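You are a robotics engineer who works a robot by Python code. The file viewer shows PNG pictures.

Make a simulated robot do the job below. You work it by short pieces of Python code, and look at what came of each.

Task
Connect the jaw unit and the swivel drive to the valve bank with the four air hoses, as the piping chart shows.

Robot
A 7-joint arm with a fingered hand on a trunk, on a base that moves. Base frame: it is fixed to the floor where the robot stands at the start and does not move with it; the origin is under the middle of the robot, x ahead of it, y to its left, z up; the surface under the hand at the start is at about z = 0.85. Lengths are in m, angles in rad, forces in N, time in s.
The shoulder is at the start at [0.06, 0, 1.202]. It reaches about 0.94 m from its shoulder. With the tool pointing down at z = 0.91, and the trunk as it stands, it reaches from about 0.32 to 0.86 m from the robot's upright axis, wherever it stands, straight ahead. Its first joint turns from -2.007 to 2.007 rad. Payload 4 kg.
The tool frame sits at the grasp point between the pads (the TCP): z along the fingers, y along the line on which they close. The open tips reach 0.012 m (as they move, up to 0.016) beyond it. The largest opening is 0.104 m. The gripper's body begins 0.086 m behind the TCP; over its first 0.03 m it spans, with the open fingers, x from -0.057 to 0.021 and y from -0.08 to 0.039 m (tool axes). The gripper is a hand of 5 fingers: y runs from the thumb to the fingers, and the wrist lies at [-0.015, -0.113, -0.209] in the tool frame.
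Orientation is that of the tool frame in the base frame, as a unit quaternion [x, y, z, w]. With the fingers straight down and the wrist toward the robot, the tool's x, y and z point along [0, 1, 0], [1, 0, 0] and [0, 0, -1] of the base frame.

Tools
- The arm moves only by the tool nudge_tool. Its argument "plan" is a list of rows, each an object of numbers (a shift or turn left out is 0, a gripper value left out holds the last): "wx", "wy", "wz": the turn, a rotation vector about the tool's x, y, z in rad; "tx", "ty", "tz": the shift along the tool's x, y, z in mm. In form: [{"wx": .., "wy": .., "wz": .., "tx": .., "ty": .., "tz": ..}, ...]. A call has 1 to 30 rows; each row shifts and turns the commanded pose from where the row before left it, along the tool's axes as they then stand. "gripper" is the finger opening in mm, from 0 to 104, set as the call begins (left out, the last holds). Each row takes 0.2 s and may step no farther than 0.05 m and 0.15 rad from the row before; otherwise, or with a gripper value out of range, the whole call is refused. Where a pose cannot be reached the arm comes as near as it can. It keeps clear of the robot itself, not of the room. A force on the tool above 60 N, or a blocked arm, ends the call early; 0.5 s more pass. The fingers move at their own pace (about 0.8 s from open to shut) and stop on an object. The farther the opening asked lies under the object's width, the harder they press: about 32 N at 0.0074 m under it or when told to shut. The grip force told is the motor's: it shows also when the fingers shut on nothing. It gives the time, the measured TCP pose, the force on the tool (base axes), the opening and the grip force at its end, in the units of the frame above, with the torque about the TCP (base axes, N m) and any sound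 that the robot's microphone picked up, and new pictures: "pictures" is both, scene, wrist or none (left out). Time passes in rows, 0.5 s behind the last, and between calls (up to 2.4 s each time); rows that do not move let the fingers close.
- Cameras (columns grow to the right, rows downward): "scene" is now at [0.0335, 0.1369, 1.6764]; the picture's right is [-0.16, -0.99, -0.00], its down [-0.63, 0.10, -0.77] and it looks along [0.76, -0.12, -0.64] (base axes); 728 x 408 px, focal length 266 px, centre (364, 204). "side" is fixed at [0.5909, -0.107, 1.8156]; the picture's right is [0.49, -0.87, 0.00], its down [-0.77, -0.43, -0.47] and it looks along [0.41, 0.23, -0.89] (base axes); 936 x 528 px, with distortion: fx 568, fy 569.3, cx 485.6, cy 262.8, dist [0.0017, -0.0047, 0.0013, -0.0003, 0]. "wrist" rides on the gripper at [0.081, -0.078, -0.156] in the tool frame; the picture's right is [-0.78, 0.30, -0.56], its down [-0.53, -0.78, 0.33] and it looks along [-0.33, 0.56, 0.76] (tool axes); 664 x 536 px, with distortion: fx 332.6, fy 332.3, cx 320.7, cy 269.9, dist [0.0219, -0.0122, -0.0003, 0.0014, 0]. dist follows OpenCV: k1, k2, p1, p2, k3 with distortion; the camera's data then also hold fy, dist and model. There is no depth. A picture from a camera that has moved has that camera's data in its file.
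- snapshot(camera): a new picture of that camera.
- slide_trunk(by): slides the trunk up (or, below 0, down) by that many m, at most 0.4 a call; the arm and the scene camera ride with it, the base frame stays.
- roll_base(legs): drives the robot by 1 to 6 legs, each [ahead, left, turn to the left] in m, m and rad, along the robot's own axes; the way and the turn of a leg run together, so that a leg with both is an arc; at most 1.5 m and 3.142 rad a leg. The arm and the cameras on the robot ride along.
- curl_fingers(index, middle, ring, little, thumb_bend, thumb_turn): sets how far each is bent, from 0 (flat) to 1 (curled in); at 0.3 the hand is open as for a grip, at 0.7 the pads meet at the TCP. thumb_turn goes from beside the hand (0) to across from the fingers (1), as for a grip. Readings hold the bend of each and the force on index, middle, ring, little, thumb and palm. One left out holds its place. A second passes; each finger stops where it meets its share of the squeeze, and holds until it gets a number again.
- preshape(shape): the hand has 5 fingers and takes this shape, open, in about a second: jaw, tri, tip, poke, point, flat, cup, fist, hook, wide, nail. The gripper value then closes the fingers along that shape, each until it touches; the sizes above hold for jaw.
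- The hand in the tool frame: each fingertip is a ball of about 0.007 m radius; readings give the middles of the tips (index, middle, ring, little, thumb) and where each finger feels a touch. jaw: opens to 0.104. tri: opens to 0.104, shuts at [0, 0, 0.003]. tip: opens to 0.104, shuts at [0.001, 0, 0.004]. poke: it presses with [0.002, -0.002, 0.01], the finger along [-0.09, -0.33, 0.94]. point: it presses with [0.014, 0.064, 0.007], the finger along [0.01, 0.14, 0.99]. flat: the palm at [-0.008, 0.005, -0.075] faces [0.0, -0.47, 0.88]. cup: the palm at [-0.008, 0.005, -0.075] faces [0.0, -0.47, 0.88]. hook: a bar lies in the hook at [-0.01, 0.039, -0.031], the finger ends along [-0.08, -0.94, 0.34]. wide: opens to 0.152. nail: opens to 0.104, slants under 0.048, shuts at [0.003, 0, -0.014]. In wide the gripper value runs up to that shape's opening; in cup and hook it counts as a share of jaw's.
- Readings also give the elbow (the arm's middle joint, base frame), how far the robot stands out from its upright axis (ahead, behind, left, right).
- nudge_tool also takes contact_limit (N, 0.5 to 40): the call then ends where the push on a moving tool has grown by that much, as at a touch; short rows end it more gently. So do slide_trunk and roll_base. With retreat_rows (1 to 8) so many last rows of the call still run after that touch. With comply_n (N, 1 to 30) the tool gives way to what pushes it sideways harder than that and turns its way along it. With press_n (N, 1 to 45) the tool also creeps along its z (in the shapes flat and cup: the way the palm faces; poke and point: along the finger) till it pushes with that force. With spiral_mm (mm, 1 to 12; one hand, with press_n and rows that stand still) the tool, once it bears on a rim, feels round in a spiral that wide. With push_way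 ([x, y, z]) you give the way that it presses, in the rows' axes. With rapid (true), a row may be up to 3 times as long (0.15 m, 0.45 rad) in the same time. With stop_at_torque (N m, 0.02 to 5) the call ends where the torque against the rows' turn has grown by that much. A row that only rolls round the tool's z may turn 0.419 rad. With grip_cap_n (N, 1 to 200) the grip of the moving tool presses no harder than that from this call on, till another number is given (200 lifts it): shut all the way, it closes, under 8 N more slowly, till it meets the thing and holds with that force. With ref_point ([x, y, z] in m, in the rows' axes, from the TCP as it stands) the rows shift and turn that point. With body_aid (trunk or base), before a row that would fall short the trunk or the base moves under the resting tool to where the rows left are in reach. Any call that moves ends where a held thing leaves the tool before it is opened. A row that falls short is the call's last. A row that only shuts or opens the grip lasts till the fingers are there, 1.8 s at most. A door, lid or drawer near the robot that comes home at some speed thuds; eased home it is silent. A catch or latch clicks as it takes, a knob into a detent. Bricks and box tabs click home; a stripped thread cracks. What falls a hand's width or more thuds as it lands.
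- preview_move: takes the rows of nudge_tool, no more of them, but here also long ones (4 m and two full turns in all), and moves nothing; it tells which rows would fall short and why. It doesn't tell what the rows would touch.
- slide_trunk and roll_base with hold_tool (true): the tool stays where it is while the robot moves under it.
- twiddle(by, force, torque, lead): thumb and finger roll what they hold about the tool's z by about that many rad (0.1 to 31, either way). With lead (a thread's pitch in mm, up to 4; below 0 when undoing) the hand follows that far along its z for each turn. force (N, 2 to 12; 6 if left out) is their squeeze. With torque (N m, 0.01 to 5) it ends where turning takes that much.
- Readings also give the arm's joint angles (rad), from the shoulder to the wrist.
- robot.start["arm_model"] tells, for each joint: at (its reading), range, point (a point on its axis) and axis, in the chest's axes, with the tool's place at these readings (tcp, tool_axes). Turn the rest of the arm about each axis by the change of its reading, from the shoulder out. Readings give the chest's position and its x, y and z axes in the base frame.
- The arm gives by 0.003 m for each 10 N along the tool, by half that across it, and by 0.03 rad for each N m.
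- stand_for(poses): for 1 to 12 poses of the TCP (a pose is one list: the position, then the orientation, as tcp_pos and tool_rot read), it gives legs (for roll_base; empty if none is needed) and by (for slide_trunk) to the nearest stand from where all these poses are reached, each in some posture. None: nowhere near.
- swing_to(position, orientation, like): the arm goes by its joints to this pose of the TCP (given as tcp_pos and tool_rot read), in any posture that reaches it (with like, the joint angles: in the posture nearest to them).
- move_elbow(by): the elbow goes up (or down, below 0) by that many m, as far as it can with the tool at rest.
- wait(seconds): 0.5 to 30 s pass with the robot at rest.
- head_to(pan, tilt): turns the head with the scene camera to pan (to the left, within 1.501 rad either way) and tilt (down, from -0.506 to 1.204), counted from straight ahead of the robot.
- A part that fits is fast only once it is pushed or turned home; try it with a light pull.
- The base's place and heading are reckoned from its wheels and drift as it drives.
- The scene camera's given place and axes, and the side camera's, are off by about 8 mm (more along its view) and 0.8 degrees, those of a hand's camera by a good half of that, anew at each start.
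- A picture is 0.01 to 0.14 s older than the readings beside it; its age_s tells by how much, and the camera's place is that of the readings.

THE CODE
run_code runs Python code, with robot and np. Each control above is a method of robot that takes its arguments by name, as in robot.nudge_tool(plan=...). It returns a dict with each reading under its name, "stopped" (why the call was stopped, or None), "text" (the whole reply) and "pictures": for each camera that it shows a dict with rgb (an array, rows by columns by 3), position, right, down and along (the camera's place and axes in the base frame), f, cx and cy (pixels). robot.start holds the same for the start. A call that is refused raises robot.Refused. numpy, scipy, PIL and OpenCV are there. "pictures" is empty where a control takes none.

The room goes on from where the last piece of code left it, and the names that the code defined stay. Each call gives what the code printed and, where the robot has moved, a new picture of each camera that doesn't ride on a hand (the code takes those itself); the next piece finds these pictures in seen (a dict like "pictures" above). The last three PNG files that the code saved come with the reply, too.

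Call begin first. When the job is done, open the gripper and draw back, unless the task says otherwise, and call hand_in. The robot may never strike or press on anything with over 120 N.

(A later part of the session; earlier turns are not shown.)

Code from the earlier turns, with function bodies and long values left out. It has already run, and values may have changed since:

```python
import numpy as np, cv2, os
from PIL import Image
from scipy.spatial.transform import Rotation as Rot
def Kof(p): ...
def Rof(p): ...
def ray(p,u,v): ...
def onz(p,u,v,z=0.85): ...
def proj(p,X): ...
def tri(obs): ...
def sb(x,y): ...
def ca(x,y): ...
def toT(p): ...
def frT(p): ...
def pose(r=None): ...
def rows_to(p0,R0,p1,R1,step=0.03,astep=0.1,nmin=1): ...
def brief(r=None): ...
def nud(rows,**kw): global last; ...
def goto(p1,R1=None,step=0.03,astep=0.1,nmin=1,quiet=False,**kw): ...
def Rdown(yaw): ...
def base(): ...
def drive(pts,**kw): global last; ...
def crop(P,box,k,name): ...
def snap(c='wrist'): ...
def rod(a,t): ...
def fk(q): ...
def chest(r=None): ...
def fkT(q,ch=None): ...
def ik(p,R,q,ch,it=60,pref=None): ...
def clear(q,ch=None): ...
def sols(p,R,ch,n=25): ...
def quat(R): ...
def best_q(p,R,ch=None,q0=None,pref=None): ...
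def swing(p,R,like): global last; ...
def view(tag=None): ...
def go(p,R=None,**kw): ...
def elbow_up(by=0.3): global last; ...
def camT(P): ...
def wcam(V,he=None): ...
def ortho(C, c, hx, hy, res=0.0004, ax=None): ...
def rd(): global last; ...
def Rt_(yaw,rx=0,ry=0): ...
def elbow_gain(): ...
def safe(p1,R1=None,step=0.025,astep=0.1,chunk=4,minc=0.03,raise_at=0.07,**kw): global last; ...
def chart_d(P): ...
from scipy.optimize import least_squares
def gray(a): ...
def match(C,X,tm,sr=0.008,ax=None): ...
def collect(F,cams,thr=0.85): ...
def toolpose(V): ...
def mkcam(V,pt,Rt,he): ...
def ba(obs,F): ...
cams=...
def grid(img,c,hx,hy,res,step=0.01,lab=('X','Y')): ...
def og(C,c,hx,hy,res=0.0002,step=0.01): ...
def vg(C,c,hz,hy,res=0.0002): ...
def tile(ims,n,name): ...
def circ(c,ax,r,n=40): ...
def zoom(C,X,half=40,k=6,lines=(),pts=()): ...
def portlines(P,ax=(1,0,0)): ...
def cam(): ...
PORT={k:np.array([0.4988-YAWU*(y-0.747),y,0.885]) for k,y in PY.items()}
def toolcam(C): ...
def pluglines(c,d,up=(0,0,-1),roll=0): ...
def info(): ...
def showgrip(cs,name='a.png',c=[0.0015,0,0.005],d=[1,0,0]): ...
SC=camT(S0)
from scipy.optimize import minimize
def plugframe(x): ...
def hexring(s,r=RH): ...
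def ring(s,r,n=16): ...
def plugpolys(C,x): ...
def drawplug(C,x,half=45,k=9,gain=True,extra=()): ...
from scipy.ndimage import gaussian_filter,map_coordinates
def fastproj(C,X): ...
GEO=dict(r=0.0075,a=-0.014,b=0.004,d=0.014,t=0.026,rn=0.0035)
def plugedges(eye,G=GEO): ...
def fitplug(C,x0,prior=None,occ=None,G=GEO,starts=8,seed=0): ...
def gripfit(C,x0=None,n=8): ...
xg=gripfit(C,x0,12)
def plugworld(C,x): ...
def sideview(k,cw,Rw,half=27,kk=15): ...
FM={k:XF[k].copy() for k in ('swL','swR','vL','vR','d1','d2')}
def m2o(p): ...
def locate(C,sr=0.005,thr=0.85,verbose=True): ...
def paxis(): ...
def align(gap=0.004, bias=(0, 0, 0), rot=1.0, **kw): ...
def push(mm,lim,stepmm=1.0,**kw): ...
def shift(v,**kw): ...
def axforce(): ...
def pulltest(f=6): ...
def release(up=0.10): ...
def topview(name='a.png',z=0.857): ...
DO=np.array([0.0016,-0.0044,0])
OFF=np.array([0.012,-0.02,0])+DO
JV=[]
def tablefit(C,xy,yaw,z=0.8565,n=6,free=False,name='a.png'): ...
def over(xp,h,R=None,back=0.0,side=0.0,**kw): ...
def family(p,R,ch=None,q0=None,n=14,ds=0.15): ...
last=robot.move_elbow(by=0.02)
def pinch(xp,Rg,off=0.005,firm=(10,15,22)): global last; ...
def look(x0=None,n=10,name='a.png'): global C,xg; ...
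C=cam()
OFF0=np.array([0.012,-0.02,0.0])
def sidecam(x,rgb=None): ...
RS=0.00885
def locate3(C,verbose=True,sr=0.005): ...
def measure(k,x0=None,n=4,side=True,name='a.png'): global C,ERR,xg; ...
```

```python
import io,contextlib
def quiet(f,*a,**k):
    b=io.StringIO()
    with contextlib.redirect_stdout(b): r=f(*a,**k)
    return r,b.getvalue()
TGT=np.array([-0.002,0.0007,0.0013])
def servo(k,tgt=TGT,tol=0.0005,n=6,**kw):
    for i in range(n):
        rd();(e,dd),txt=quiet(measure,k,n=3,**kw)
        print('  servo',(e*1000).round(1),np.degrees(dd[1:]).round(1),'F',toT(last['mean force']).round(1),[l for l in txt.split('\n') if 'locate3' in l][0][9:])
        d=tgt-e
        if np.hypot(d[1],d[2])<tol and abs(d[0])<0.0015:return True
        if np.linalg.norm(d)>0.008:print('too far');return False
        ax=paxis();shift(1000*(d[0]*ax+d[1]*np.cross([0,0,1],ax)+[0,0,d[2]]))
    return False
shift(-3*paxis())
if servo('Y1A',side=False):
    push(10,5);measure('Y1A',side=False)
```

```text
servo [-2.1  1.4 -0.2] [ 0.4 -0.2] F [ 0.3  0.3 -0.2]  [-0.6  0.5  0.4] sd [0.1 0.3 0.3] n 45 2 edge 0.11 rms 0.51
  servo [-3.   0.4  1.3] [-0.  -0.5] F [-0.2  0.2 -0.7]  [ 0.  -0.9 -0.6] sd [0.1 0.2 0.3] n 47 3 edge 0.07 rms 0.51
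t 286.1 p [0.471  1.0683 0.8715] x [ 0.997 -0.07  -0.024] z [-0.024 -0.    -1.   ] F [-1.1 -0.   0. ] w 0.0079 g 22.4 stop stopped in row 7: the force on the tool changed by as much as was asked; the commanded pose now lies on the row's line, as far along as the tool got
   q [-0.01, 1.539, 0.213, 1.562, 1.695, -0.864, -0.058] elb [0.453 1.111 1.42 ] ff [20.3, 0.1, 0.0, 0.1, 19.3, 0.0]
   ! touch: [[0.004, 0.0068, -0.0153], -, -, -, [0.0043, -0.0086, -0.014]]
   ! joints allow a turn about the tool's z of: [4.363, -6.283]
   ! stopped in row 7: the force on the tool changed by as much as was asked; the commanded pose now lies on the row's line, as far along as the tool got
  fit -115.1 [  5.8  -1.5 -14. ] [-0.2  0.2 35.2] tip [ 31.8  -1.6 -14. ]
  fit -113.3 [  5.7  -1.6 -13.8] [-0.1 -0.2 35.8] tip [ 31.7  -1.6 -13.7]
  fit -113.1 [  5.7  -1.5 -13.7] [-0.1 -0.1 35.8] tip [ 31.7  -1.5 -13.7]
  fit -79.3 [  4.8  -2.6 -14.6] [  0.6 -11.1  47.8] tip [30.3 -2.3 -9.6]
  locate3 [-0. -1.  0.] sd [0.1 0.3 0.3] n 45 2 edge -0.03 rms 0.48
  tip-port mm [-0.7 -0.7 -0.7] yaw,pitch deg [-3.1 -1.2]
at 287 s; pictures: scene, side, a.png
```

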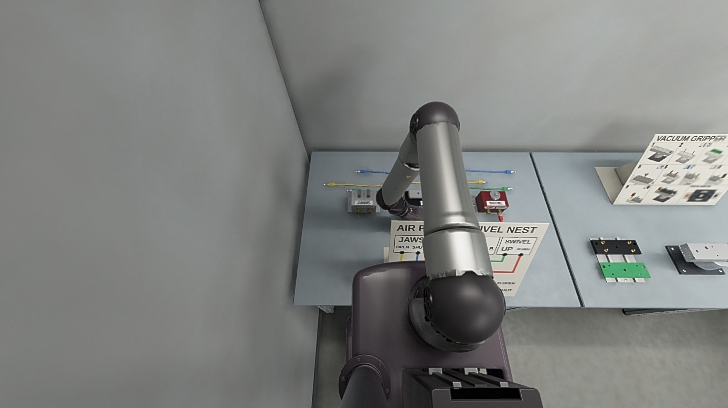

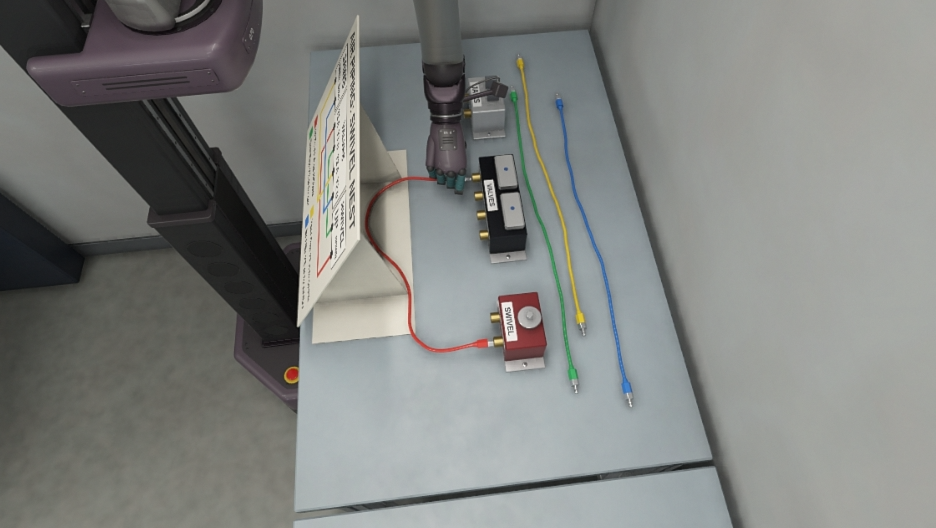

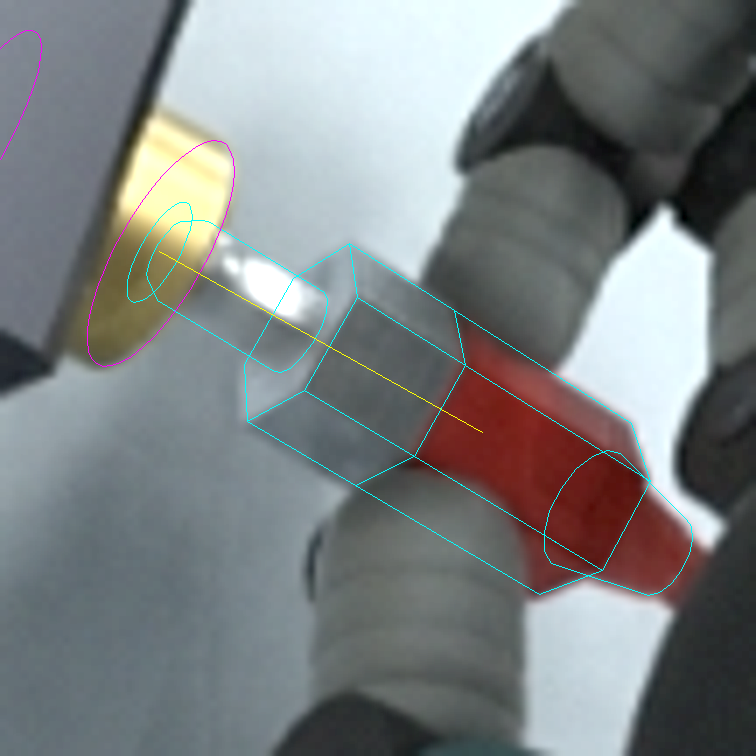

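```python
shift(-3*paxis());rd();measure('Y1A',side=False);align(0.004,bias=(0,0.0005,0.001))
TGT=np.array([-0.002,0.0005,0.001])
servo('Y1A',TGT,side=False)
print(pose()[0])
for i in range(5):
    shift(1.2*paxis());rd();(e,dd),txt=quiet(measure,'Y1A',n=2,side=False)
    print((e*1000).round(1),np.degrees(dd[1:]).round(1),'F',toT(last['mean force']).round(1),C['tool'][0],(xg[:3]*1000).round(1),[l for l in txt.split('\n') if 'locate3' in l][0][9:30])
    if axforce()<-2:break
```

```text
fit -117.7 [  6.4  -2.3 -14.7] [-1.  -0.7 36.8] tip [ 32.3  -2.8 -14.4]
  fit -117.7 [  6.4  -2.4 -14.9] [-1.  -0.6 36.9] tip [ 32.4  -2.9 -14.6]
  fit -117.6 [  6.2  -2.1 -14.4] [-0.8 -1.1 37. ] tip [ 32.2  -2.5 -13.9]
  fit -82.3 [  2.   -2.2 -14.8] [-1.9  1.5 36. ] tip [ 27.9  -3.1 -15.5]
  locate3 [-0.2  0.1  0.2] sd [0.1 0.3 0.3] n 46 2 edge 0.1 rms 0.51
  tip-port mm [-2.3  0.3  0.4] yaw,pitch deg [-2.4 -2.1]
t 289.0 p [0.4669 1.0682 0.8714] x [ 0.999 -0.034  0.007] z [ 0.007 -0.001 -1.   ] F [-0.1  0.8  1. ] w 0.0079 g 21.5 stop None
   q [-0.037, 1.536, 0.185, 1.602, 1.625, -0.833, 0.028] elb [0.455 1.119 1.425] ff [20.4, 0.0, 0.0, 0.0, 19.8, 0.1]
   ! touch: [[0.0034, 0.0048, -0.0149], -, -, -, [0.004, -0.0076, -0.0141]]
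   ! joints allow a turn about the tool's z of: [4.363, -5.236]
  servo [-4.7  1.6  0.4] [ 0.8 -0.4] F [0.  0.  0.1]  [ 0.1 -0.5  0.2] sd [0.1 0.2 0.2] n 52 3 edge 0.22 rms 0.59
  servo [-2.1  2.4  0.6] [6.2 0.8] F [0.4 0.4 0.3]  [-0.1 -0.3 -0.2] sd [0.1 0.2 0.2] n 52 4 edge 0.16 rms 0.57
  servo [-1.9 -1.   1.6] [4.5 1.6] F [-0.1  0.  -0.4]  [-1.  -1.4  0. ] sd [0.1 0.2 0.2] n 52 4 edge 0.19 rms 0.54
  servo [-1.7  1.   1. ] [4.7 1.6] F [ 0.2  0.1 -0.3]  [-0.6 -1.6  0. ] sd [0.1 0.2 0.2] n 52 4 edge 0.19 rms 0.57
  servo [-0.5 -2.1  3.6] [-0.5  3. ] F [ 0.4 -0.2  0.1]  [ 0.  -0.8 -0. ] sd [0.1 0.2 0.2] n 52 4 edge 0.21 rms 0.59
  servo [-3.7 -4.2 -3.3] [-8.9 -1.6] F [ 0.1  0.1 -0.3]  [-0.4 -0.6 -0.5] sd [0.1 0.2 0.2] n 52 3 edge 0.21 rms 0.57
[0.4683 1.073  0.8735]
[-2.8  1.3  3.8] [-6.1  1.1] F [-0.3 -0.4  0. ] [0.4706 1.0736 0.8738] [  5.1  -0.1 -14. ]  [ 0.3 -0.4 -0.6] sd 
[-1.6  3.9  7. ] [0.1 7.5] F [-0.2  0.3 -0. ] [0.4709 1.0731 0.8736] [  5.4  -0.3 -15. ]  [-0.3 -0.5 -0.1] sd 
[-1.7  2.3  2.9] [-5.2 -0.7] F [-2.7 -0.1 -0.4] [0.4719 1.0734 0.8755] [  4.1  -1.3 -13.3]  [-0.4  0.1  0.6] sd
at 306 s; pictures: scene, side, a.png
```

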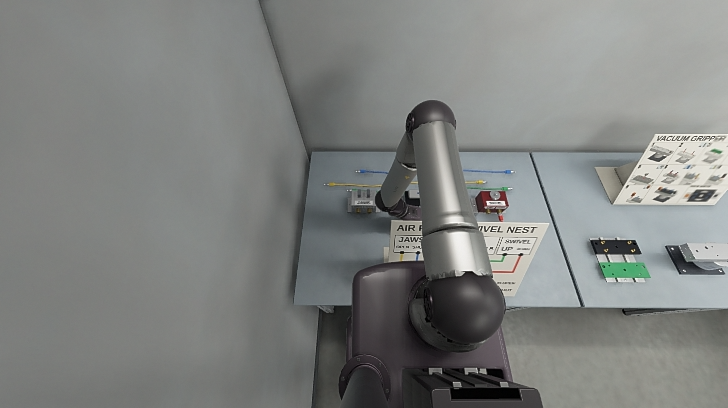

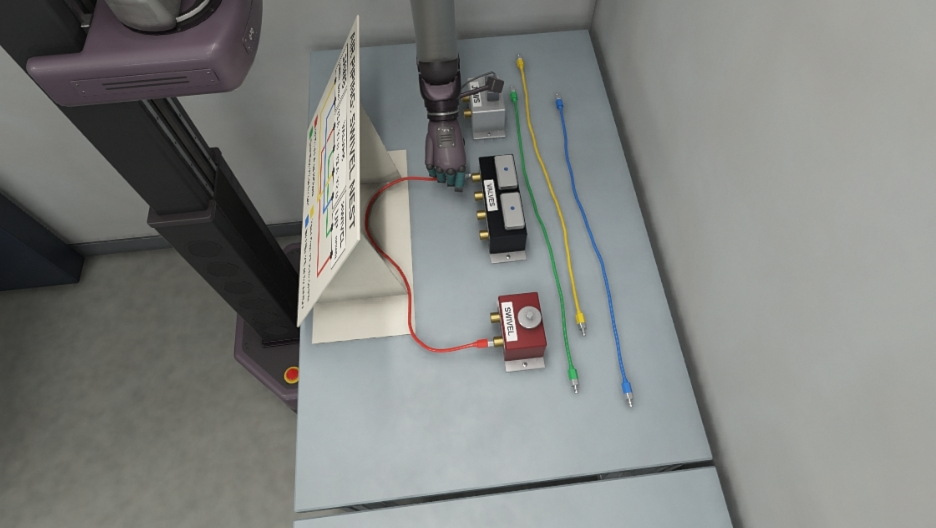

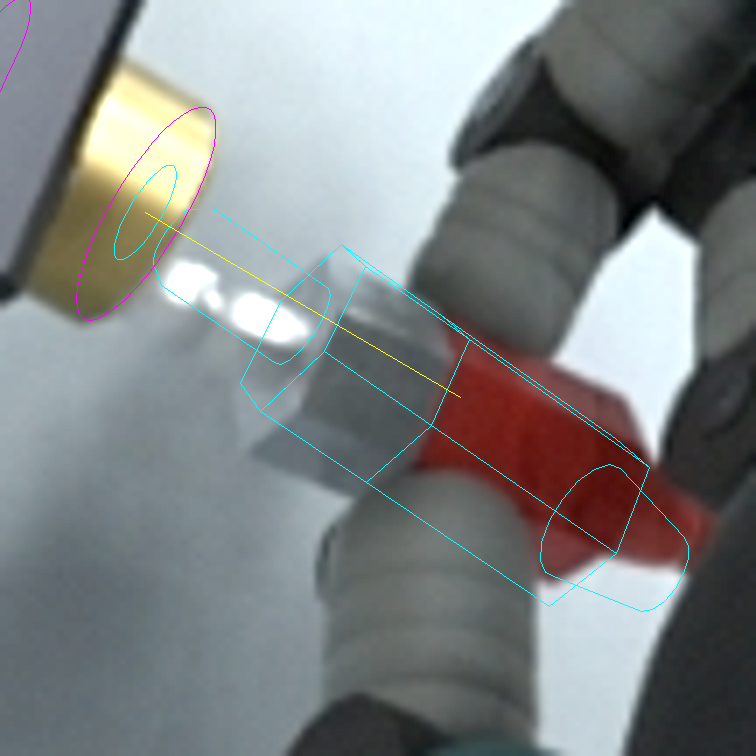

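```python
import time
shift(-5*paxis());rd()
def fitplug(C,x0,prior=None,occ=None,G=GEO,starts=8,seed=0,spread=(0.003,0.0006,0.0006,0.12,0.08,0.3),ncand=400):
    C=dict(C);C['_R']=Rof(C);L=np.log(C['rgb'].astype(float)+12)
    rg=np.random.default_rng(seed);sc=np.array([.001,.001,.001,.05,.05,.1])
    grads={s_:np.dstack([gaussian_filter(L[...,k],s_,order=o)*s_ for k in range(3) for o in((0,1),(1,0))]).astype(np.float32) for s_ in (1.6,0.7)}
    def samples(x):
        c,R=plugframe(x);E=plugedges((C['position']-c)@R,G);P=[];T=[];Wt=[]
        for a,b,n,w in E:
            t=(np.arange(n)+.5)/n;P.append(a+t[:,None]*(b-a));T.append(np.tile((b-a)/np.linalg.norm(b-a)*1e-4,(n,1)));Wt.append(np.full(n,w))
        P,T,Wt=np.vstack(P),np.vstack(T),np.concatenate(Wt)
        if occ is not None: k=~occ(fastproj(C,c+P@R.T));P,T,Wt=P[k],T[k],Wt[k]
        return P,T,Wt
    def cost(x,S,s_):
        P,T,Wt=S;c,R=plugframe(x);uv=fastproj(C,c+P@R.T);t=fastproj(C,c+(P+T)@R.T)-uv;t/=np.linalg.norm(t,axis=1)[:,None]+1e-9
        g=grads[s_];u0=np.clip(np.floor(uv).astype(int),0,[g.shape[1]-2,g.shape[0]-2]);f=uv-u0;fx,fy=f[:,:1],f[:,1:];i,j=u0[:,1],u0[:,0]
        v=(g[i,j]*(1-fx)+g[i,j+1]*fx)*(1-fy)+(g[i+1,j]*(1-fx)+g[i+1,j+1]*fx)*fy
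        gn=np.linalg.norm(-v[:,0::2]*t[:,1:]+v[:,1::2]*t[:,:1],axis=1);gt=np.linalg.norm(v[:,0::2]*t[:,:1]+v[:,1::2]*t[:,1:],axis=1)
        sco=np.log1p(gn/0.04)-0.5*np.log1p(gt/0.04)
        return -(Wt*sco).sum()/(Wt.sum()+1e-9)*100+(0 if prior is None else prior(x))
    cand=[x0+rg.normal(size=6)*spread for i in range(ncand)];cc=[cost(x,samples(x),1.6) for x in cand]
    out=[]
    for x in [x0]+[cand[i] for i in np.argsort(cc)[:starts]]:
        for s_,st in((1.6,1.0),(0.7,0.6),(0.7,0.3)):
            S=samples(x);r=minimize(lambda z:cost(x+z*sc,S,s_),np.zeros(6),method='Nelder-Mead',options=dict(initial_simplex=np.vstack([np.zeros(6),np.eye(6)*st]),xatol=.03,fatol=.03,maxfev=300));x=x+r.x*sc
        out.append((r.fun,x))
    out.sort(key=lambda a:a[0]);return out
t0=time.time();measure('Y1A',x0=np.array([0.006,-0.0015,-0.014,0,0,0.7]),n=8);print(time.time()-t0)
```

```text
  fit -130.1 [  5.9  -1.7 -14.2] [-3.1 -0.7 36.9] tip [ 31.9  -3.1 -13.9]
  fit -130.1 [  5.8  -1.6 -14. ] [-3.  -0.8 37. ] tip [ 31.8  -3.  -13.7]
  fit -130.1 [  5.8  -1.6 -14. ] [-3.  -0.8 37. ] tip [ 31.8  -3.  -13.6]
  fit -130.1 [  5.8  -1.6 -14.1] [-3.1 -0.8 36.9] tip [ 31.8  -3.  -13.7]
  locate3 [-0.4 -0.8 -0.5] sd [0.1 0.2 0.2] n 50 4 edge 0.2 rms 0.55
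  tip-port mm [-2.6  6.9  6.4] yaw,pitch deg [ 1.8 -0.2]
4.18676495552063
at 308 s; pictures: scene, side, a.png
```

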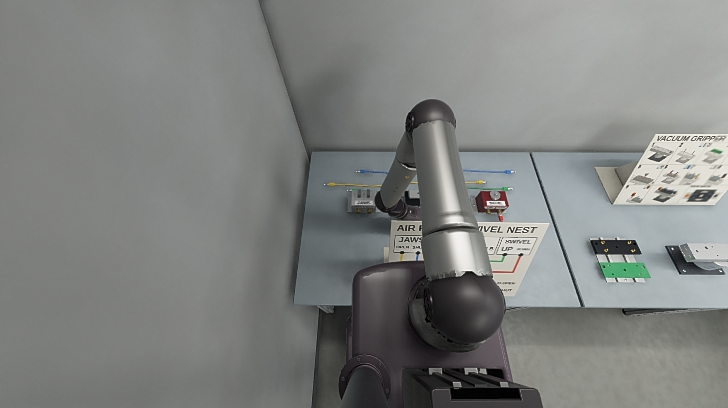

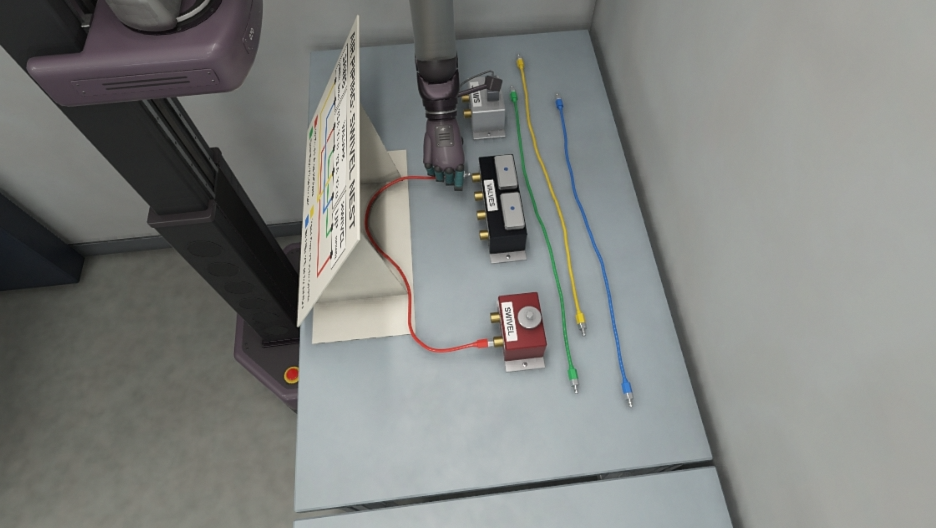

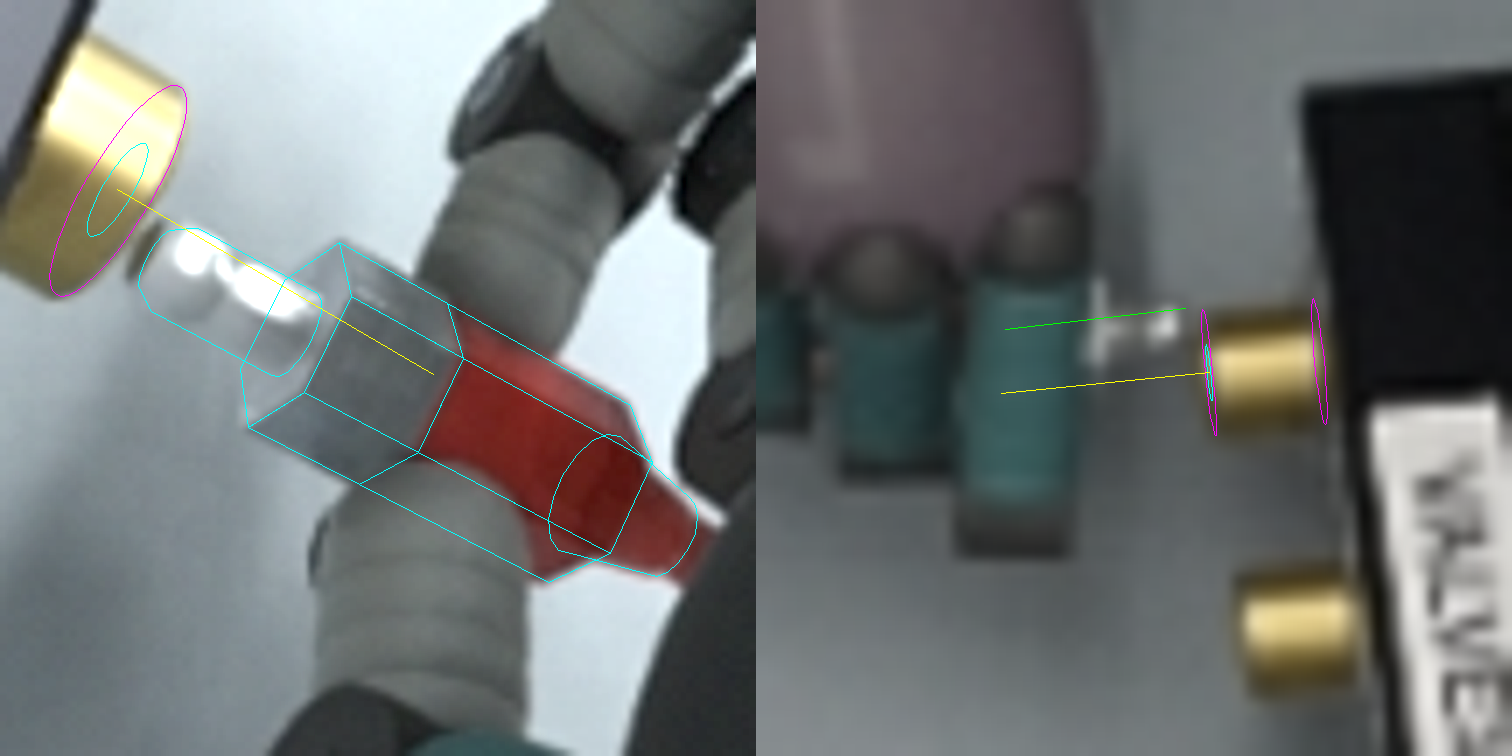

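```python
XG0=np.array([0.006,-0.0015,-0.014,0,0,0.7])
def meas(k,side=False):
    rd();(e,dd),txt=quiet(measure,k,n=6,side=side)
    print('  m',(e*1000).round(1),np.degrees(dd[1:]).round(1),'F',toT(last['mean force']).round(1),'tcp',C['tool'][0],'g',(xg[:3]*1000).round(1),np.degrees(xg[3:]).round(0),txt.split()[1],[l for l in txt.split('\n') if 'locate3' in l][0][9:27])
    return e,dd
def mv(d):
    ax=paxis();shift(1000*(d[0]*ax+d[1]*np.cross([0,0,1],ax)+[0,0,d[2]]))
def stepin(k,tgt,n=10,tol=0.0005):
    for i in range(n):
        e,dd=meas(k);d=np.r_[0,tgt]-e;lat=np.hypot(d[1],d[2])
        if e[0]>0.0015:return True
        if axforce()<-1.8:print('  rim');return False
        if lat>0.01:print('  far');return False
        if e[0]<-0.003:d[0]=-0.002-e[0]
        elif lat>tol:d[0]=min(0,-0.001-e[0])
        else:d[0]=0.002-e[0]*0.5
        mv(d)
    return False
align(0.005,bias=(0,0.001,0.002))
print(stepin('Y1A',[0.001,0.002]))
```

```text
t 309.0 p [0.4655 1.0691 0.869 ] x [ 0.998 -0.059  0.017] z [ 0.017 -0.003 -1.   ] F [-0.1  0.1  0. ] w 0.0077 g 22.6 stop None
   q [-0.033, 1.543, 0.192, 1.597, 1.634, -0.84, 0.044] elb [0.454 1.115 1.421] ff [21.1, 0.1, 0.1, 0.0, 20.1, 0.0]
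   ! touch: [[0.0039, 0.006, -0.0153], -, -, -, [0.0046, -0.0085, -0.0152]]
   ! joints allow a turn about the tool's z of: [4.363, -5.411]
  m [-5.9  1.   1.7] [0.3 0.8] F [-0.3 -0.3 -0. ] tcp [0.4654 1.069  0.8714] g [  6.2  -1.9 -14.4] [-3. -0. 37.] -123.4  [-0.5 -0.3 -0.4] 
  m [-2.2  0.5 -0.5] [-1.3  1.7] F [0.1 0.2 0. ] tcp [0.4694 1.0687 0.8695] g [  6.1  -1.7 -13.9] [-2.  1. 37.] -118.4  [-0.3 -0.9 -0.3] 
  m [-2.2  0.   0.8] [-2.3  0.2] F [-0.3 -0.1 -0.3] tcp [0.4697 1.0696 0.8714] g [  5.4  -1.2 -13.3] [-1. -1. 37.] -116.9  [-0.7 -0.4 -0.9] 
  m [-1.8  1.6  3.4] [-1.5  0.8] F [-0.  -0.2  0.2] tcp [0.4702 1.0709 0.874 ] g [  5.9  -1.9 -14.4] [-1. -0. 38.] -125.5  [-0.1  0.3  0.5] 
  m [-2.3  0.9  1.8] [-1.9  0.2] F [-0.2 -0.1 -0.3] tcp [0.4691 1.0706 0.8732] g [  5.6  -1.7 -14. ] [-1. -1. 38.] -123.7  [-1.   0.4  0.6] 
  m [-0.3  0.8  2.3] [-1.4  0.6] F [-0.3 -0.  -0.3] tcp [0.4713 1.069  0.873 ] g [  5.6  -1.7 -13.9] [-1. -0. 38.] -115.5  [-0.7 -0.9  0.1] 
  m [1.2 1.  1.1] [-1.8 -0.2] F [-1.5 -0.7  0. ] tcp [0.4735 1.0702 0.8725] g [  5.1  -1.5 -13.9] [-1. -1. 37.] -114.2  [-0.7 -0.3  0.2] 
  m [-1.5  2.2  0.7] [-1.8 -1.2] F [ 0.1  0.3 -0.2] tcp [0.4704 1.0708 0.8718] g [  5.1  -1.5 -13.8] [-1. -2. 37.] -120.9  [-1.  -0.9 -0.7] 
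  m [-1.9  4.2  2.1] [6.3 0.1] F [ 0.2  0.  -0.5] tcp [0.471  1.0695 0.8735] g [  4.   -1.2 -13.3] [-9. -1. 39.] -127.3  [-1.3 -0.8 -0.3] 
  m [-1.1 -0.7  1. ] [ 4.1 -1.5] F [-1.   1.2 -0.6] tcp [0.4719 1.066  0.8724] g [  4.2  -1.4 -13.1] [-7. -2. 39.] -118.2  [-0.9 -0.2 -1.1] 
False
at 326 s; pictures: scene, side, a.png
```

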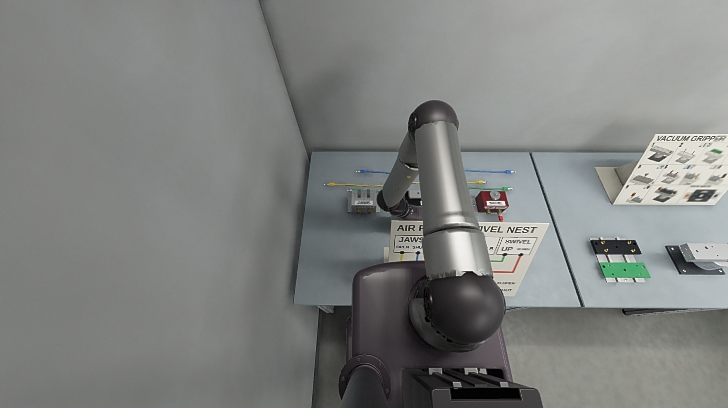

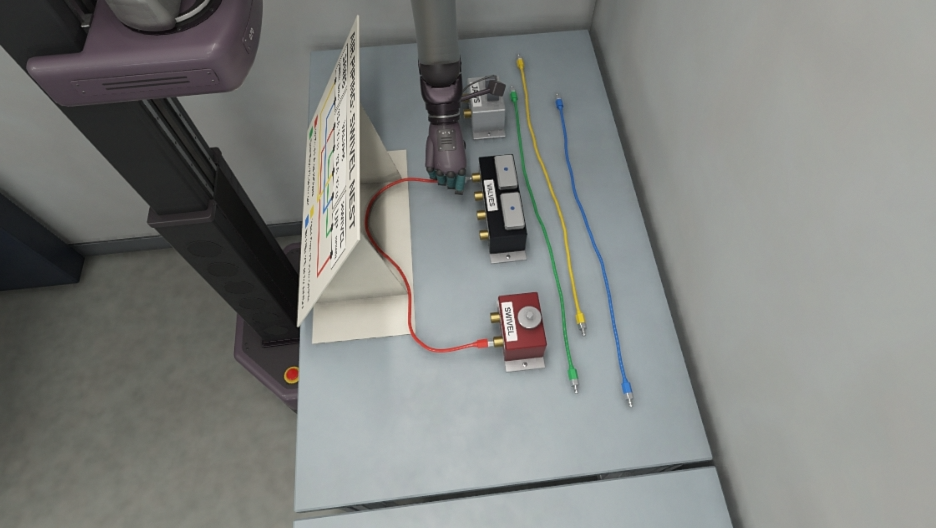

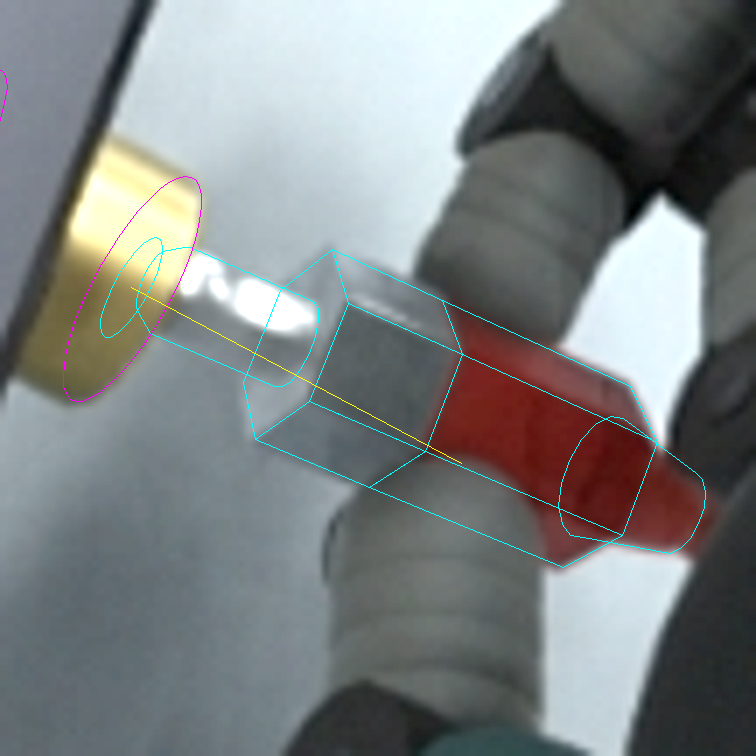

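```python
def stepin(k,tgt=(0.0009,0.0016),n=12,tol=0.0007):
    for i in range(n):
        e,dd=meas(k);d=np.r_[0,tgt]-e;lat=np.hypot(d[1],d[2])
        if e[0]>0.0005 and lat<0.002:return True
        if lat>0.01:print('  far');return False
        if axforce()<-0.9 and e[0]>-0.0018:print('  rim');mv(np.array([-0.0025,0,0]));continue
        if e[0]<-0.0035:d[0]=-0.0025-e[0]
        elif lat>tol:d[0]=min(0.0003,-0.0015-e[0]);d[1:]*=0.8
        else:d[0]=0.0025-e[0]*0.7;d[1:]*=0.5
        mv(d)
    return False
mv(np.array([-0.003,0,0]));meas('Y1A');align(0.004,bias=(0,0.0009,0.0016))
ok=stepin('Y1A');print(ok)
if ok: push(8,6);meas('Y1A')
```

```text
m [-2.1 -1.1  4.8] [1.7 1. ] F [-0.1  0.2 -0.2] tcp [0.4704 1.0669 0.8748] g [  5.4  -1.7 -14.1] [-5.  0. 39.] -135.2  [ 0.   0.2 -0.3] 
t 328.7 p [0.467  1.0698 0.8719] x [ 0.996 -0.087 -0.005] z [-0.006 -0.007 -1.   ] F [-0.   0.3  0.3] w 0.0073 g 21.7 stop None
   q [-0.016, 1.538, 0.211, 1.58, 1.681, -0.862, -0.005] elb [0.456 1.111 1.424] ff [20.5, 0.1, 0.1, 0.0, 19.9, 0.1]
   ! touch: [[0.0032, 0.0062, -0.0136], -, -, -, [0.0026, -0.0082, -0.0149]]
   ! joints allow a turn about the tool's z of: [4.363, -6.283]
  m [-5.   1.   0.8] [ 0.2 -0.3] F [ 0.2  0.2 -0.6] tcp [0.4671 1.0701 0.8725] g [  5.1  -1.5 -13.6] [-4. -0. 39.] -127.4  [-0.5  0.4  0.2] 
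  m [-2.3  1.6  1.6] [ 0.2 -0.4] F [-0.  -0.1 -0.3] tcp [0.4701 1.0701 0.873 ] g [  5.   -1.5 -13.6] [-5. -0. 39.] -124.1  [-0.3 -0.1 -0.2] 
  m [-2.4  1.4  1.4] [-0.2 -1.3] F [ 0.3  0.3 -0.4] tcp [0.4701 1.0701 0.873 ] g [  4.9  -1.4 -13.8] [-4. -1. 38.] -123.8  [-0.3 -0.1 -0.3] 
  m [1.7 1.4 1.2] [ 0.7 -1.3] F [-2.5  0.6 -0. ] tcp [0.4731 1.0695 0.8728] g [  5.1  -1.7 -14. ] [-5. -1. 39.] -108.7  [-1.2 -0.1 -0.1] 
True
t 336.8 p [0.4778 1.0693 0.8734] x [ 0.996 -0.087 -0.003] z [-0.004 -0.006 -1.   ] F [-2.9 -0.7 -1.4] w 0.0079 g 22.5 stop stopped in row 8: the force on the tool changed by as much as was asked; the commanded pose now lies on the row's line, as far along as the tool got
   q [-0.007, 1.538, 0.218, 1.552, 1.695, -0.873, -0.042] elb [0.454 1.106 1.426] ff [20.6, 0.0, 0.0, 0.0, 18.9, 0.0]
   ! touch: [[0.0038, 0.0059, -0.0151], -, -, -, [0.0031, -0.0083, -0.0159]]
   ! joints allow a turn about the tool's z of: [4.363, -6.283]
   ! stopped in row 8: the force on the tool changed by as much as was asked; the commanded pose now lies on the row's line, as far along as the tool got
  m [5.1 1.  0.9] [ 1.1 -2.1] F [-4.  -0.3 -1.3] tcp [0.4771 1.0684 0.8725] g [  5.1  -1.5 -13.6] [-5. -2. 39.] -109.0  [-0.7 -0.8 -0.8]
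at 338 s; pictures: scene, side, a.png
```

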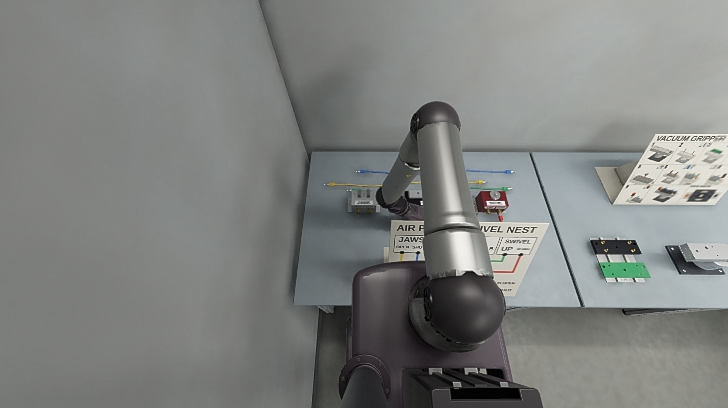

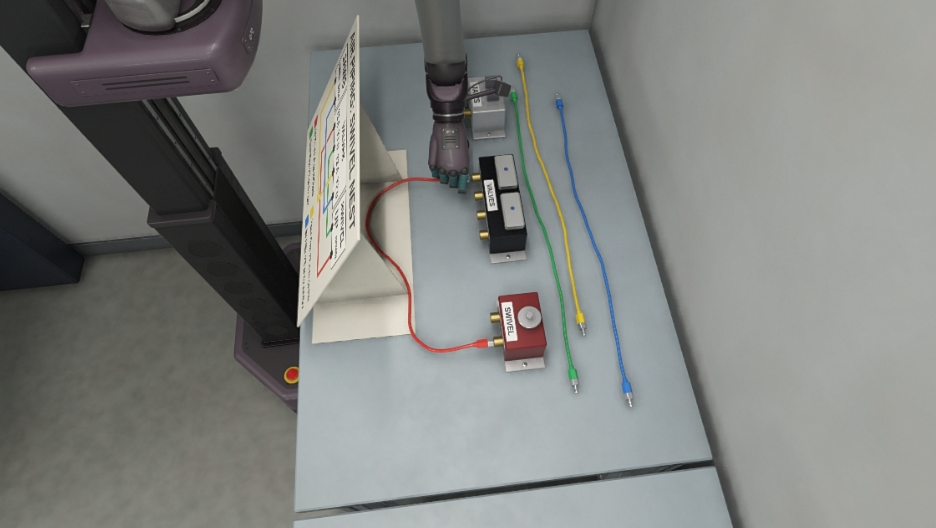

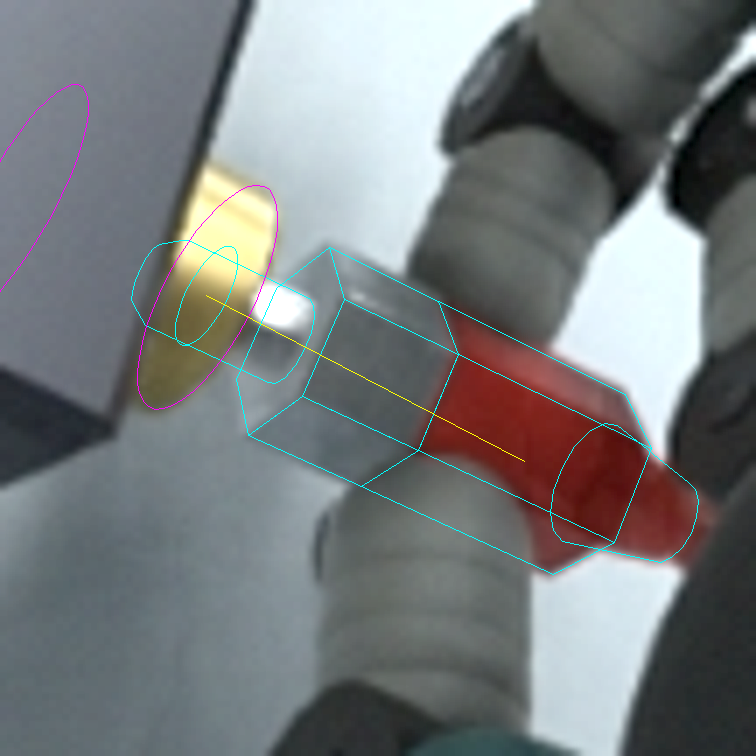

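```python
def heard(): return [l for l in last['text'].split('\n') if l.startswith('heard')]
def home(k,n=8):
    nud([{}]*4,gripper=0,grip_cap_n=32);snapd=False
    e,dd=meas(k)
    for i in range(n):
        corr=np.clip(dd[1:]*0.022*1000*0.7,-1.2,1.2)
        p,R=pose();ax=paxis();v=R.T@(ax*5+corr[0]*np.cross([0,0,1],ax)+[0,0,corr[1]])/4
        nud([dict(tx=float(v[0]),ty=float(v[1]),tz=float(v[2]))]*4,contact_limit=14);h=heard();print('  push',toT(last['ft_force']).round(1),h,last['stopped'],last['gripper_width'])
        e,dd=meas(k)
        if h or heard():snapd=True;break
        if axforce()<-27 or abs(dd[1:]).max()>0.2 or last['gripper_width']<0.004:break
    return snapd
ok=home('Y1A');print(ok)
if ok: pulltest();meas('Y1A')
```

```text
m [5.1 0.9 0.1] [-0.  -3.3] F [-3.   0.1 -1.4] tcp [0.4773 1.0692 0.873 ] g [  4.7  -1.2 -13.3] [-4. -3. 39.] -112.7  [-0.9 -0.7 -0.3] 
  push [-9.7  0.6  0.3] [] None 0.0072
  m [6.4 1.2 1.4] [ 1.2 -0.6] F [-9.3  1.1  0.1] tcp [0.4796 1.0694 0.8725] g [  4.4  -1.4 -14.1] [-6. -0. 38.] -104.4  [-0.1 -0.  -0.1] 
  push [-14.8  -0.3   0.3] [] None 0.0072
  m [8.4 1.8 2.2] [2.  0.9] F [-14.8  -0.4   0.5] tcp [0.4812 1.0691 0.8724] g [  4.   -1.5 -14.8] [-6.  1. 38.] -96.5  [-0.9 -0.3  0.4] 
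  push [-15.6  -0.3  -1.2] ['heard: snap'] None 0.0068
  m [12.3  2.   2.3] [2.7 2. ] F [-16.1  -0.3  -0.8] tcp [0.4866 1.0688 0.8714] g [  3.3  -1.1 -14.4] [-7.  2. 39.] -100.4  [-0.2 -0.8 -0.5] 
True
   ax -16.0 [0.487  1.0691 0.8714]
   ax -5.9 [0.4841 1.0679 0.8726]
   ax 1.8 [0.4837 1.0692 0.8723]
   ax 5.8 [0.4844 1.0686 0.8729]
  m [12.1  1.7  2. ] [1.  0.9] F [ 5.5 -1.  -3.3] tcp [0.4834 1.0689 0.8724] g [  5.8  -1.3 -14.2] [-5.  1. 39.] -109.2  [-0.6 -1.2  0. ]
at 351 s; pictures: scene, side, a.png
```

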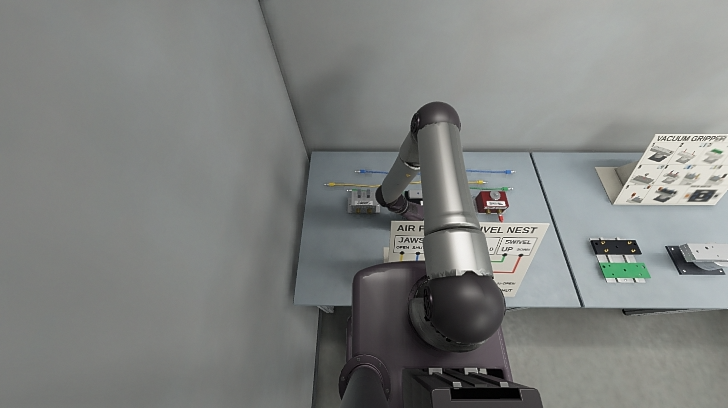

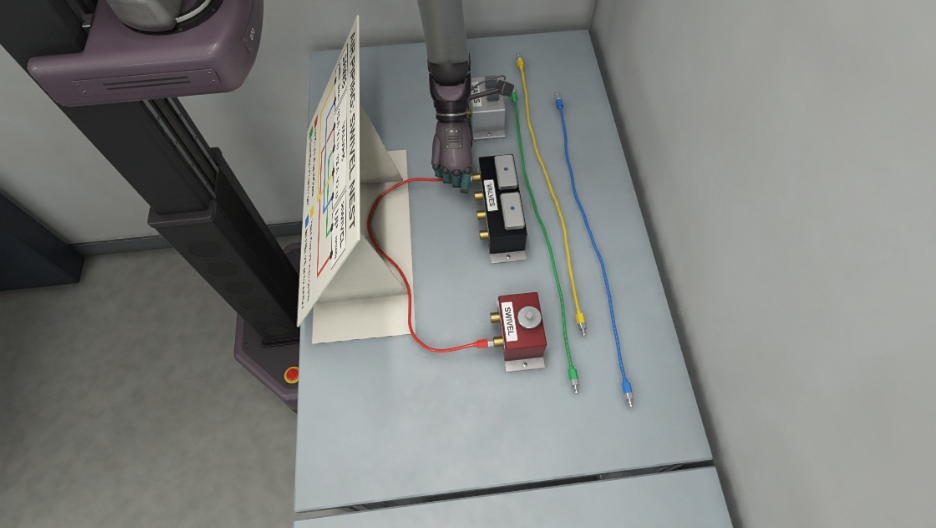

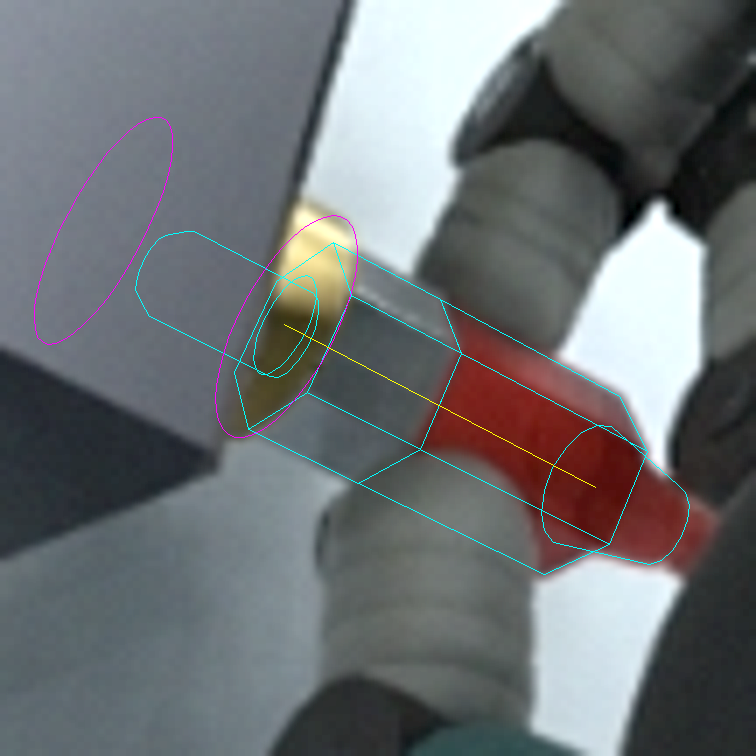

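```python
release(0.13)
safe([0.54,1.07,1.02],Rdown(30))
drive([(0.045,0.88)],contact_limit=10)
def reloc():
    global DO,OFF,C
    C=cam();d=locate(C,sr=0.02)
    d={k:v for k,v in d.items() if np.linalg.norm(m2o(FM[k])-C['position'])<0.4}
    DO=DO+np.median([v[0] for v in d.values()],0);OFF=OFF0+DO;print('DO',DO)
reloc();Image.fromarray(C['rgb']).save('b.png');topview()
```

```text
t 354.6 p [0.4846 1.0702 0.8711] x [ 0.996 -0.084 -0.002] z [-0.002 -0.005 -1.   ] F [ 0.2 -0.3  0. ] w 0.0232 g 0.0 stop None
   q [-0.003, 1.543, 0.227, 1.529, 1.705, -0.881, -0.065] elb [0.453 1.106 1.422] ff [0.0, 0.1, 0.0, 0.0, 0.0, 0.0]
   ! mean force: [-0.25, -1.01, -0.3]
   ! joints allow a turn about the tool's z of: [4.363, -6.283]
t 359.2 p [0.485  1.0714 1.0003] x [ 0.996 -0.084 -0.001] z [-0.001 -0.003 -1.   ] F [ 0.2 -0.5 -0.2] w 0.0232 g 0.1 stop None
   q [0.059, 1.189, 0.304, 1.806, 1.796, -0.955, -0.15] elb [0.43  1.086 1.544] ff [0.1, 0.1, 0.1, 0.0, 0.0, 0.1]
   ! joints allow a turn about the tool's z of: [4.363, -6.283]
   clear [(0.098, 0.214), (0.105, 0.211)]
t 361.9 p [0.541  1.0694 1.0189] x [ 0.867  0.498 -0.003] z [-0.004  0.002 -1.   ] F [ 0.7 -0.2  0.6] w 0.0232 g 0.0 stop None
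   q [0.047, 1.086, 0.225, 1.892, 1.365, -0.775, -0.361] elb [0.413 1.089 1.566] ff [0.0, 0.0, 0.0, 0.0, 0.0, 0.1]
   ! joints allow a turn about the tool's z of: [5.061, -4.712]
   clear [(0.099, 0.214), (0.099, 0.22)]
base [ 0.0395  0.8868 -0.0085]
t 366.8 p [0.5379 0.8482 1.0195] x [ 0.869  0.494 -0.007] z [-0.007 -0.001 -1.   ] F [0.2 0.4 0.1] w 0.0232 g 0.0 stop None
   q [0.049, 1.084, 0.225, 1.892, 1.365, -0.775, -0.36] elb [0.411 0.867 1.57 ] ff [0.1, 0.0, 0.0, 0.0, 0.0, 0.0]
  locate {'swL': ([-0.8, 2.6], 0.95), 'vR': ([-0.3, 2.8], 0.97)}
DO [ 0.0011 -0.0017  0.    ]
at 367 s; pictures: scene, side, b.png, a.png
```

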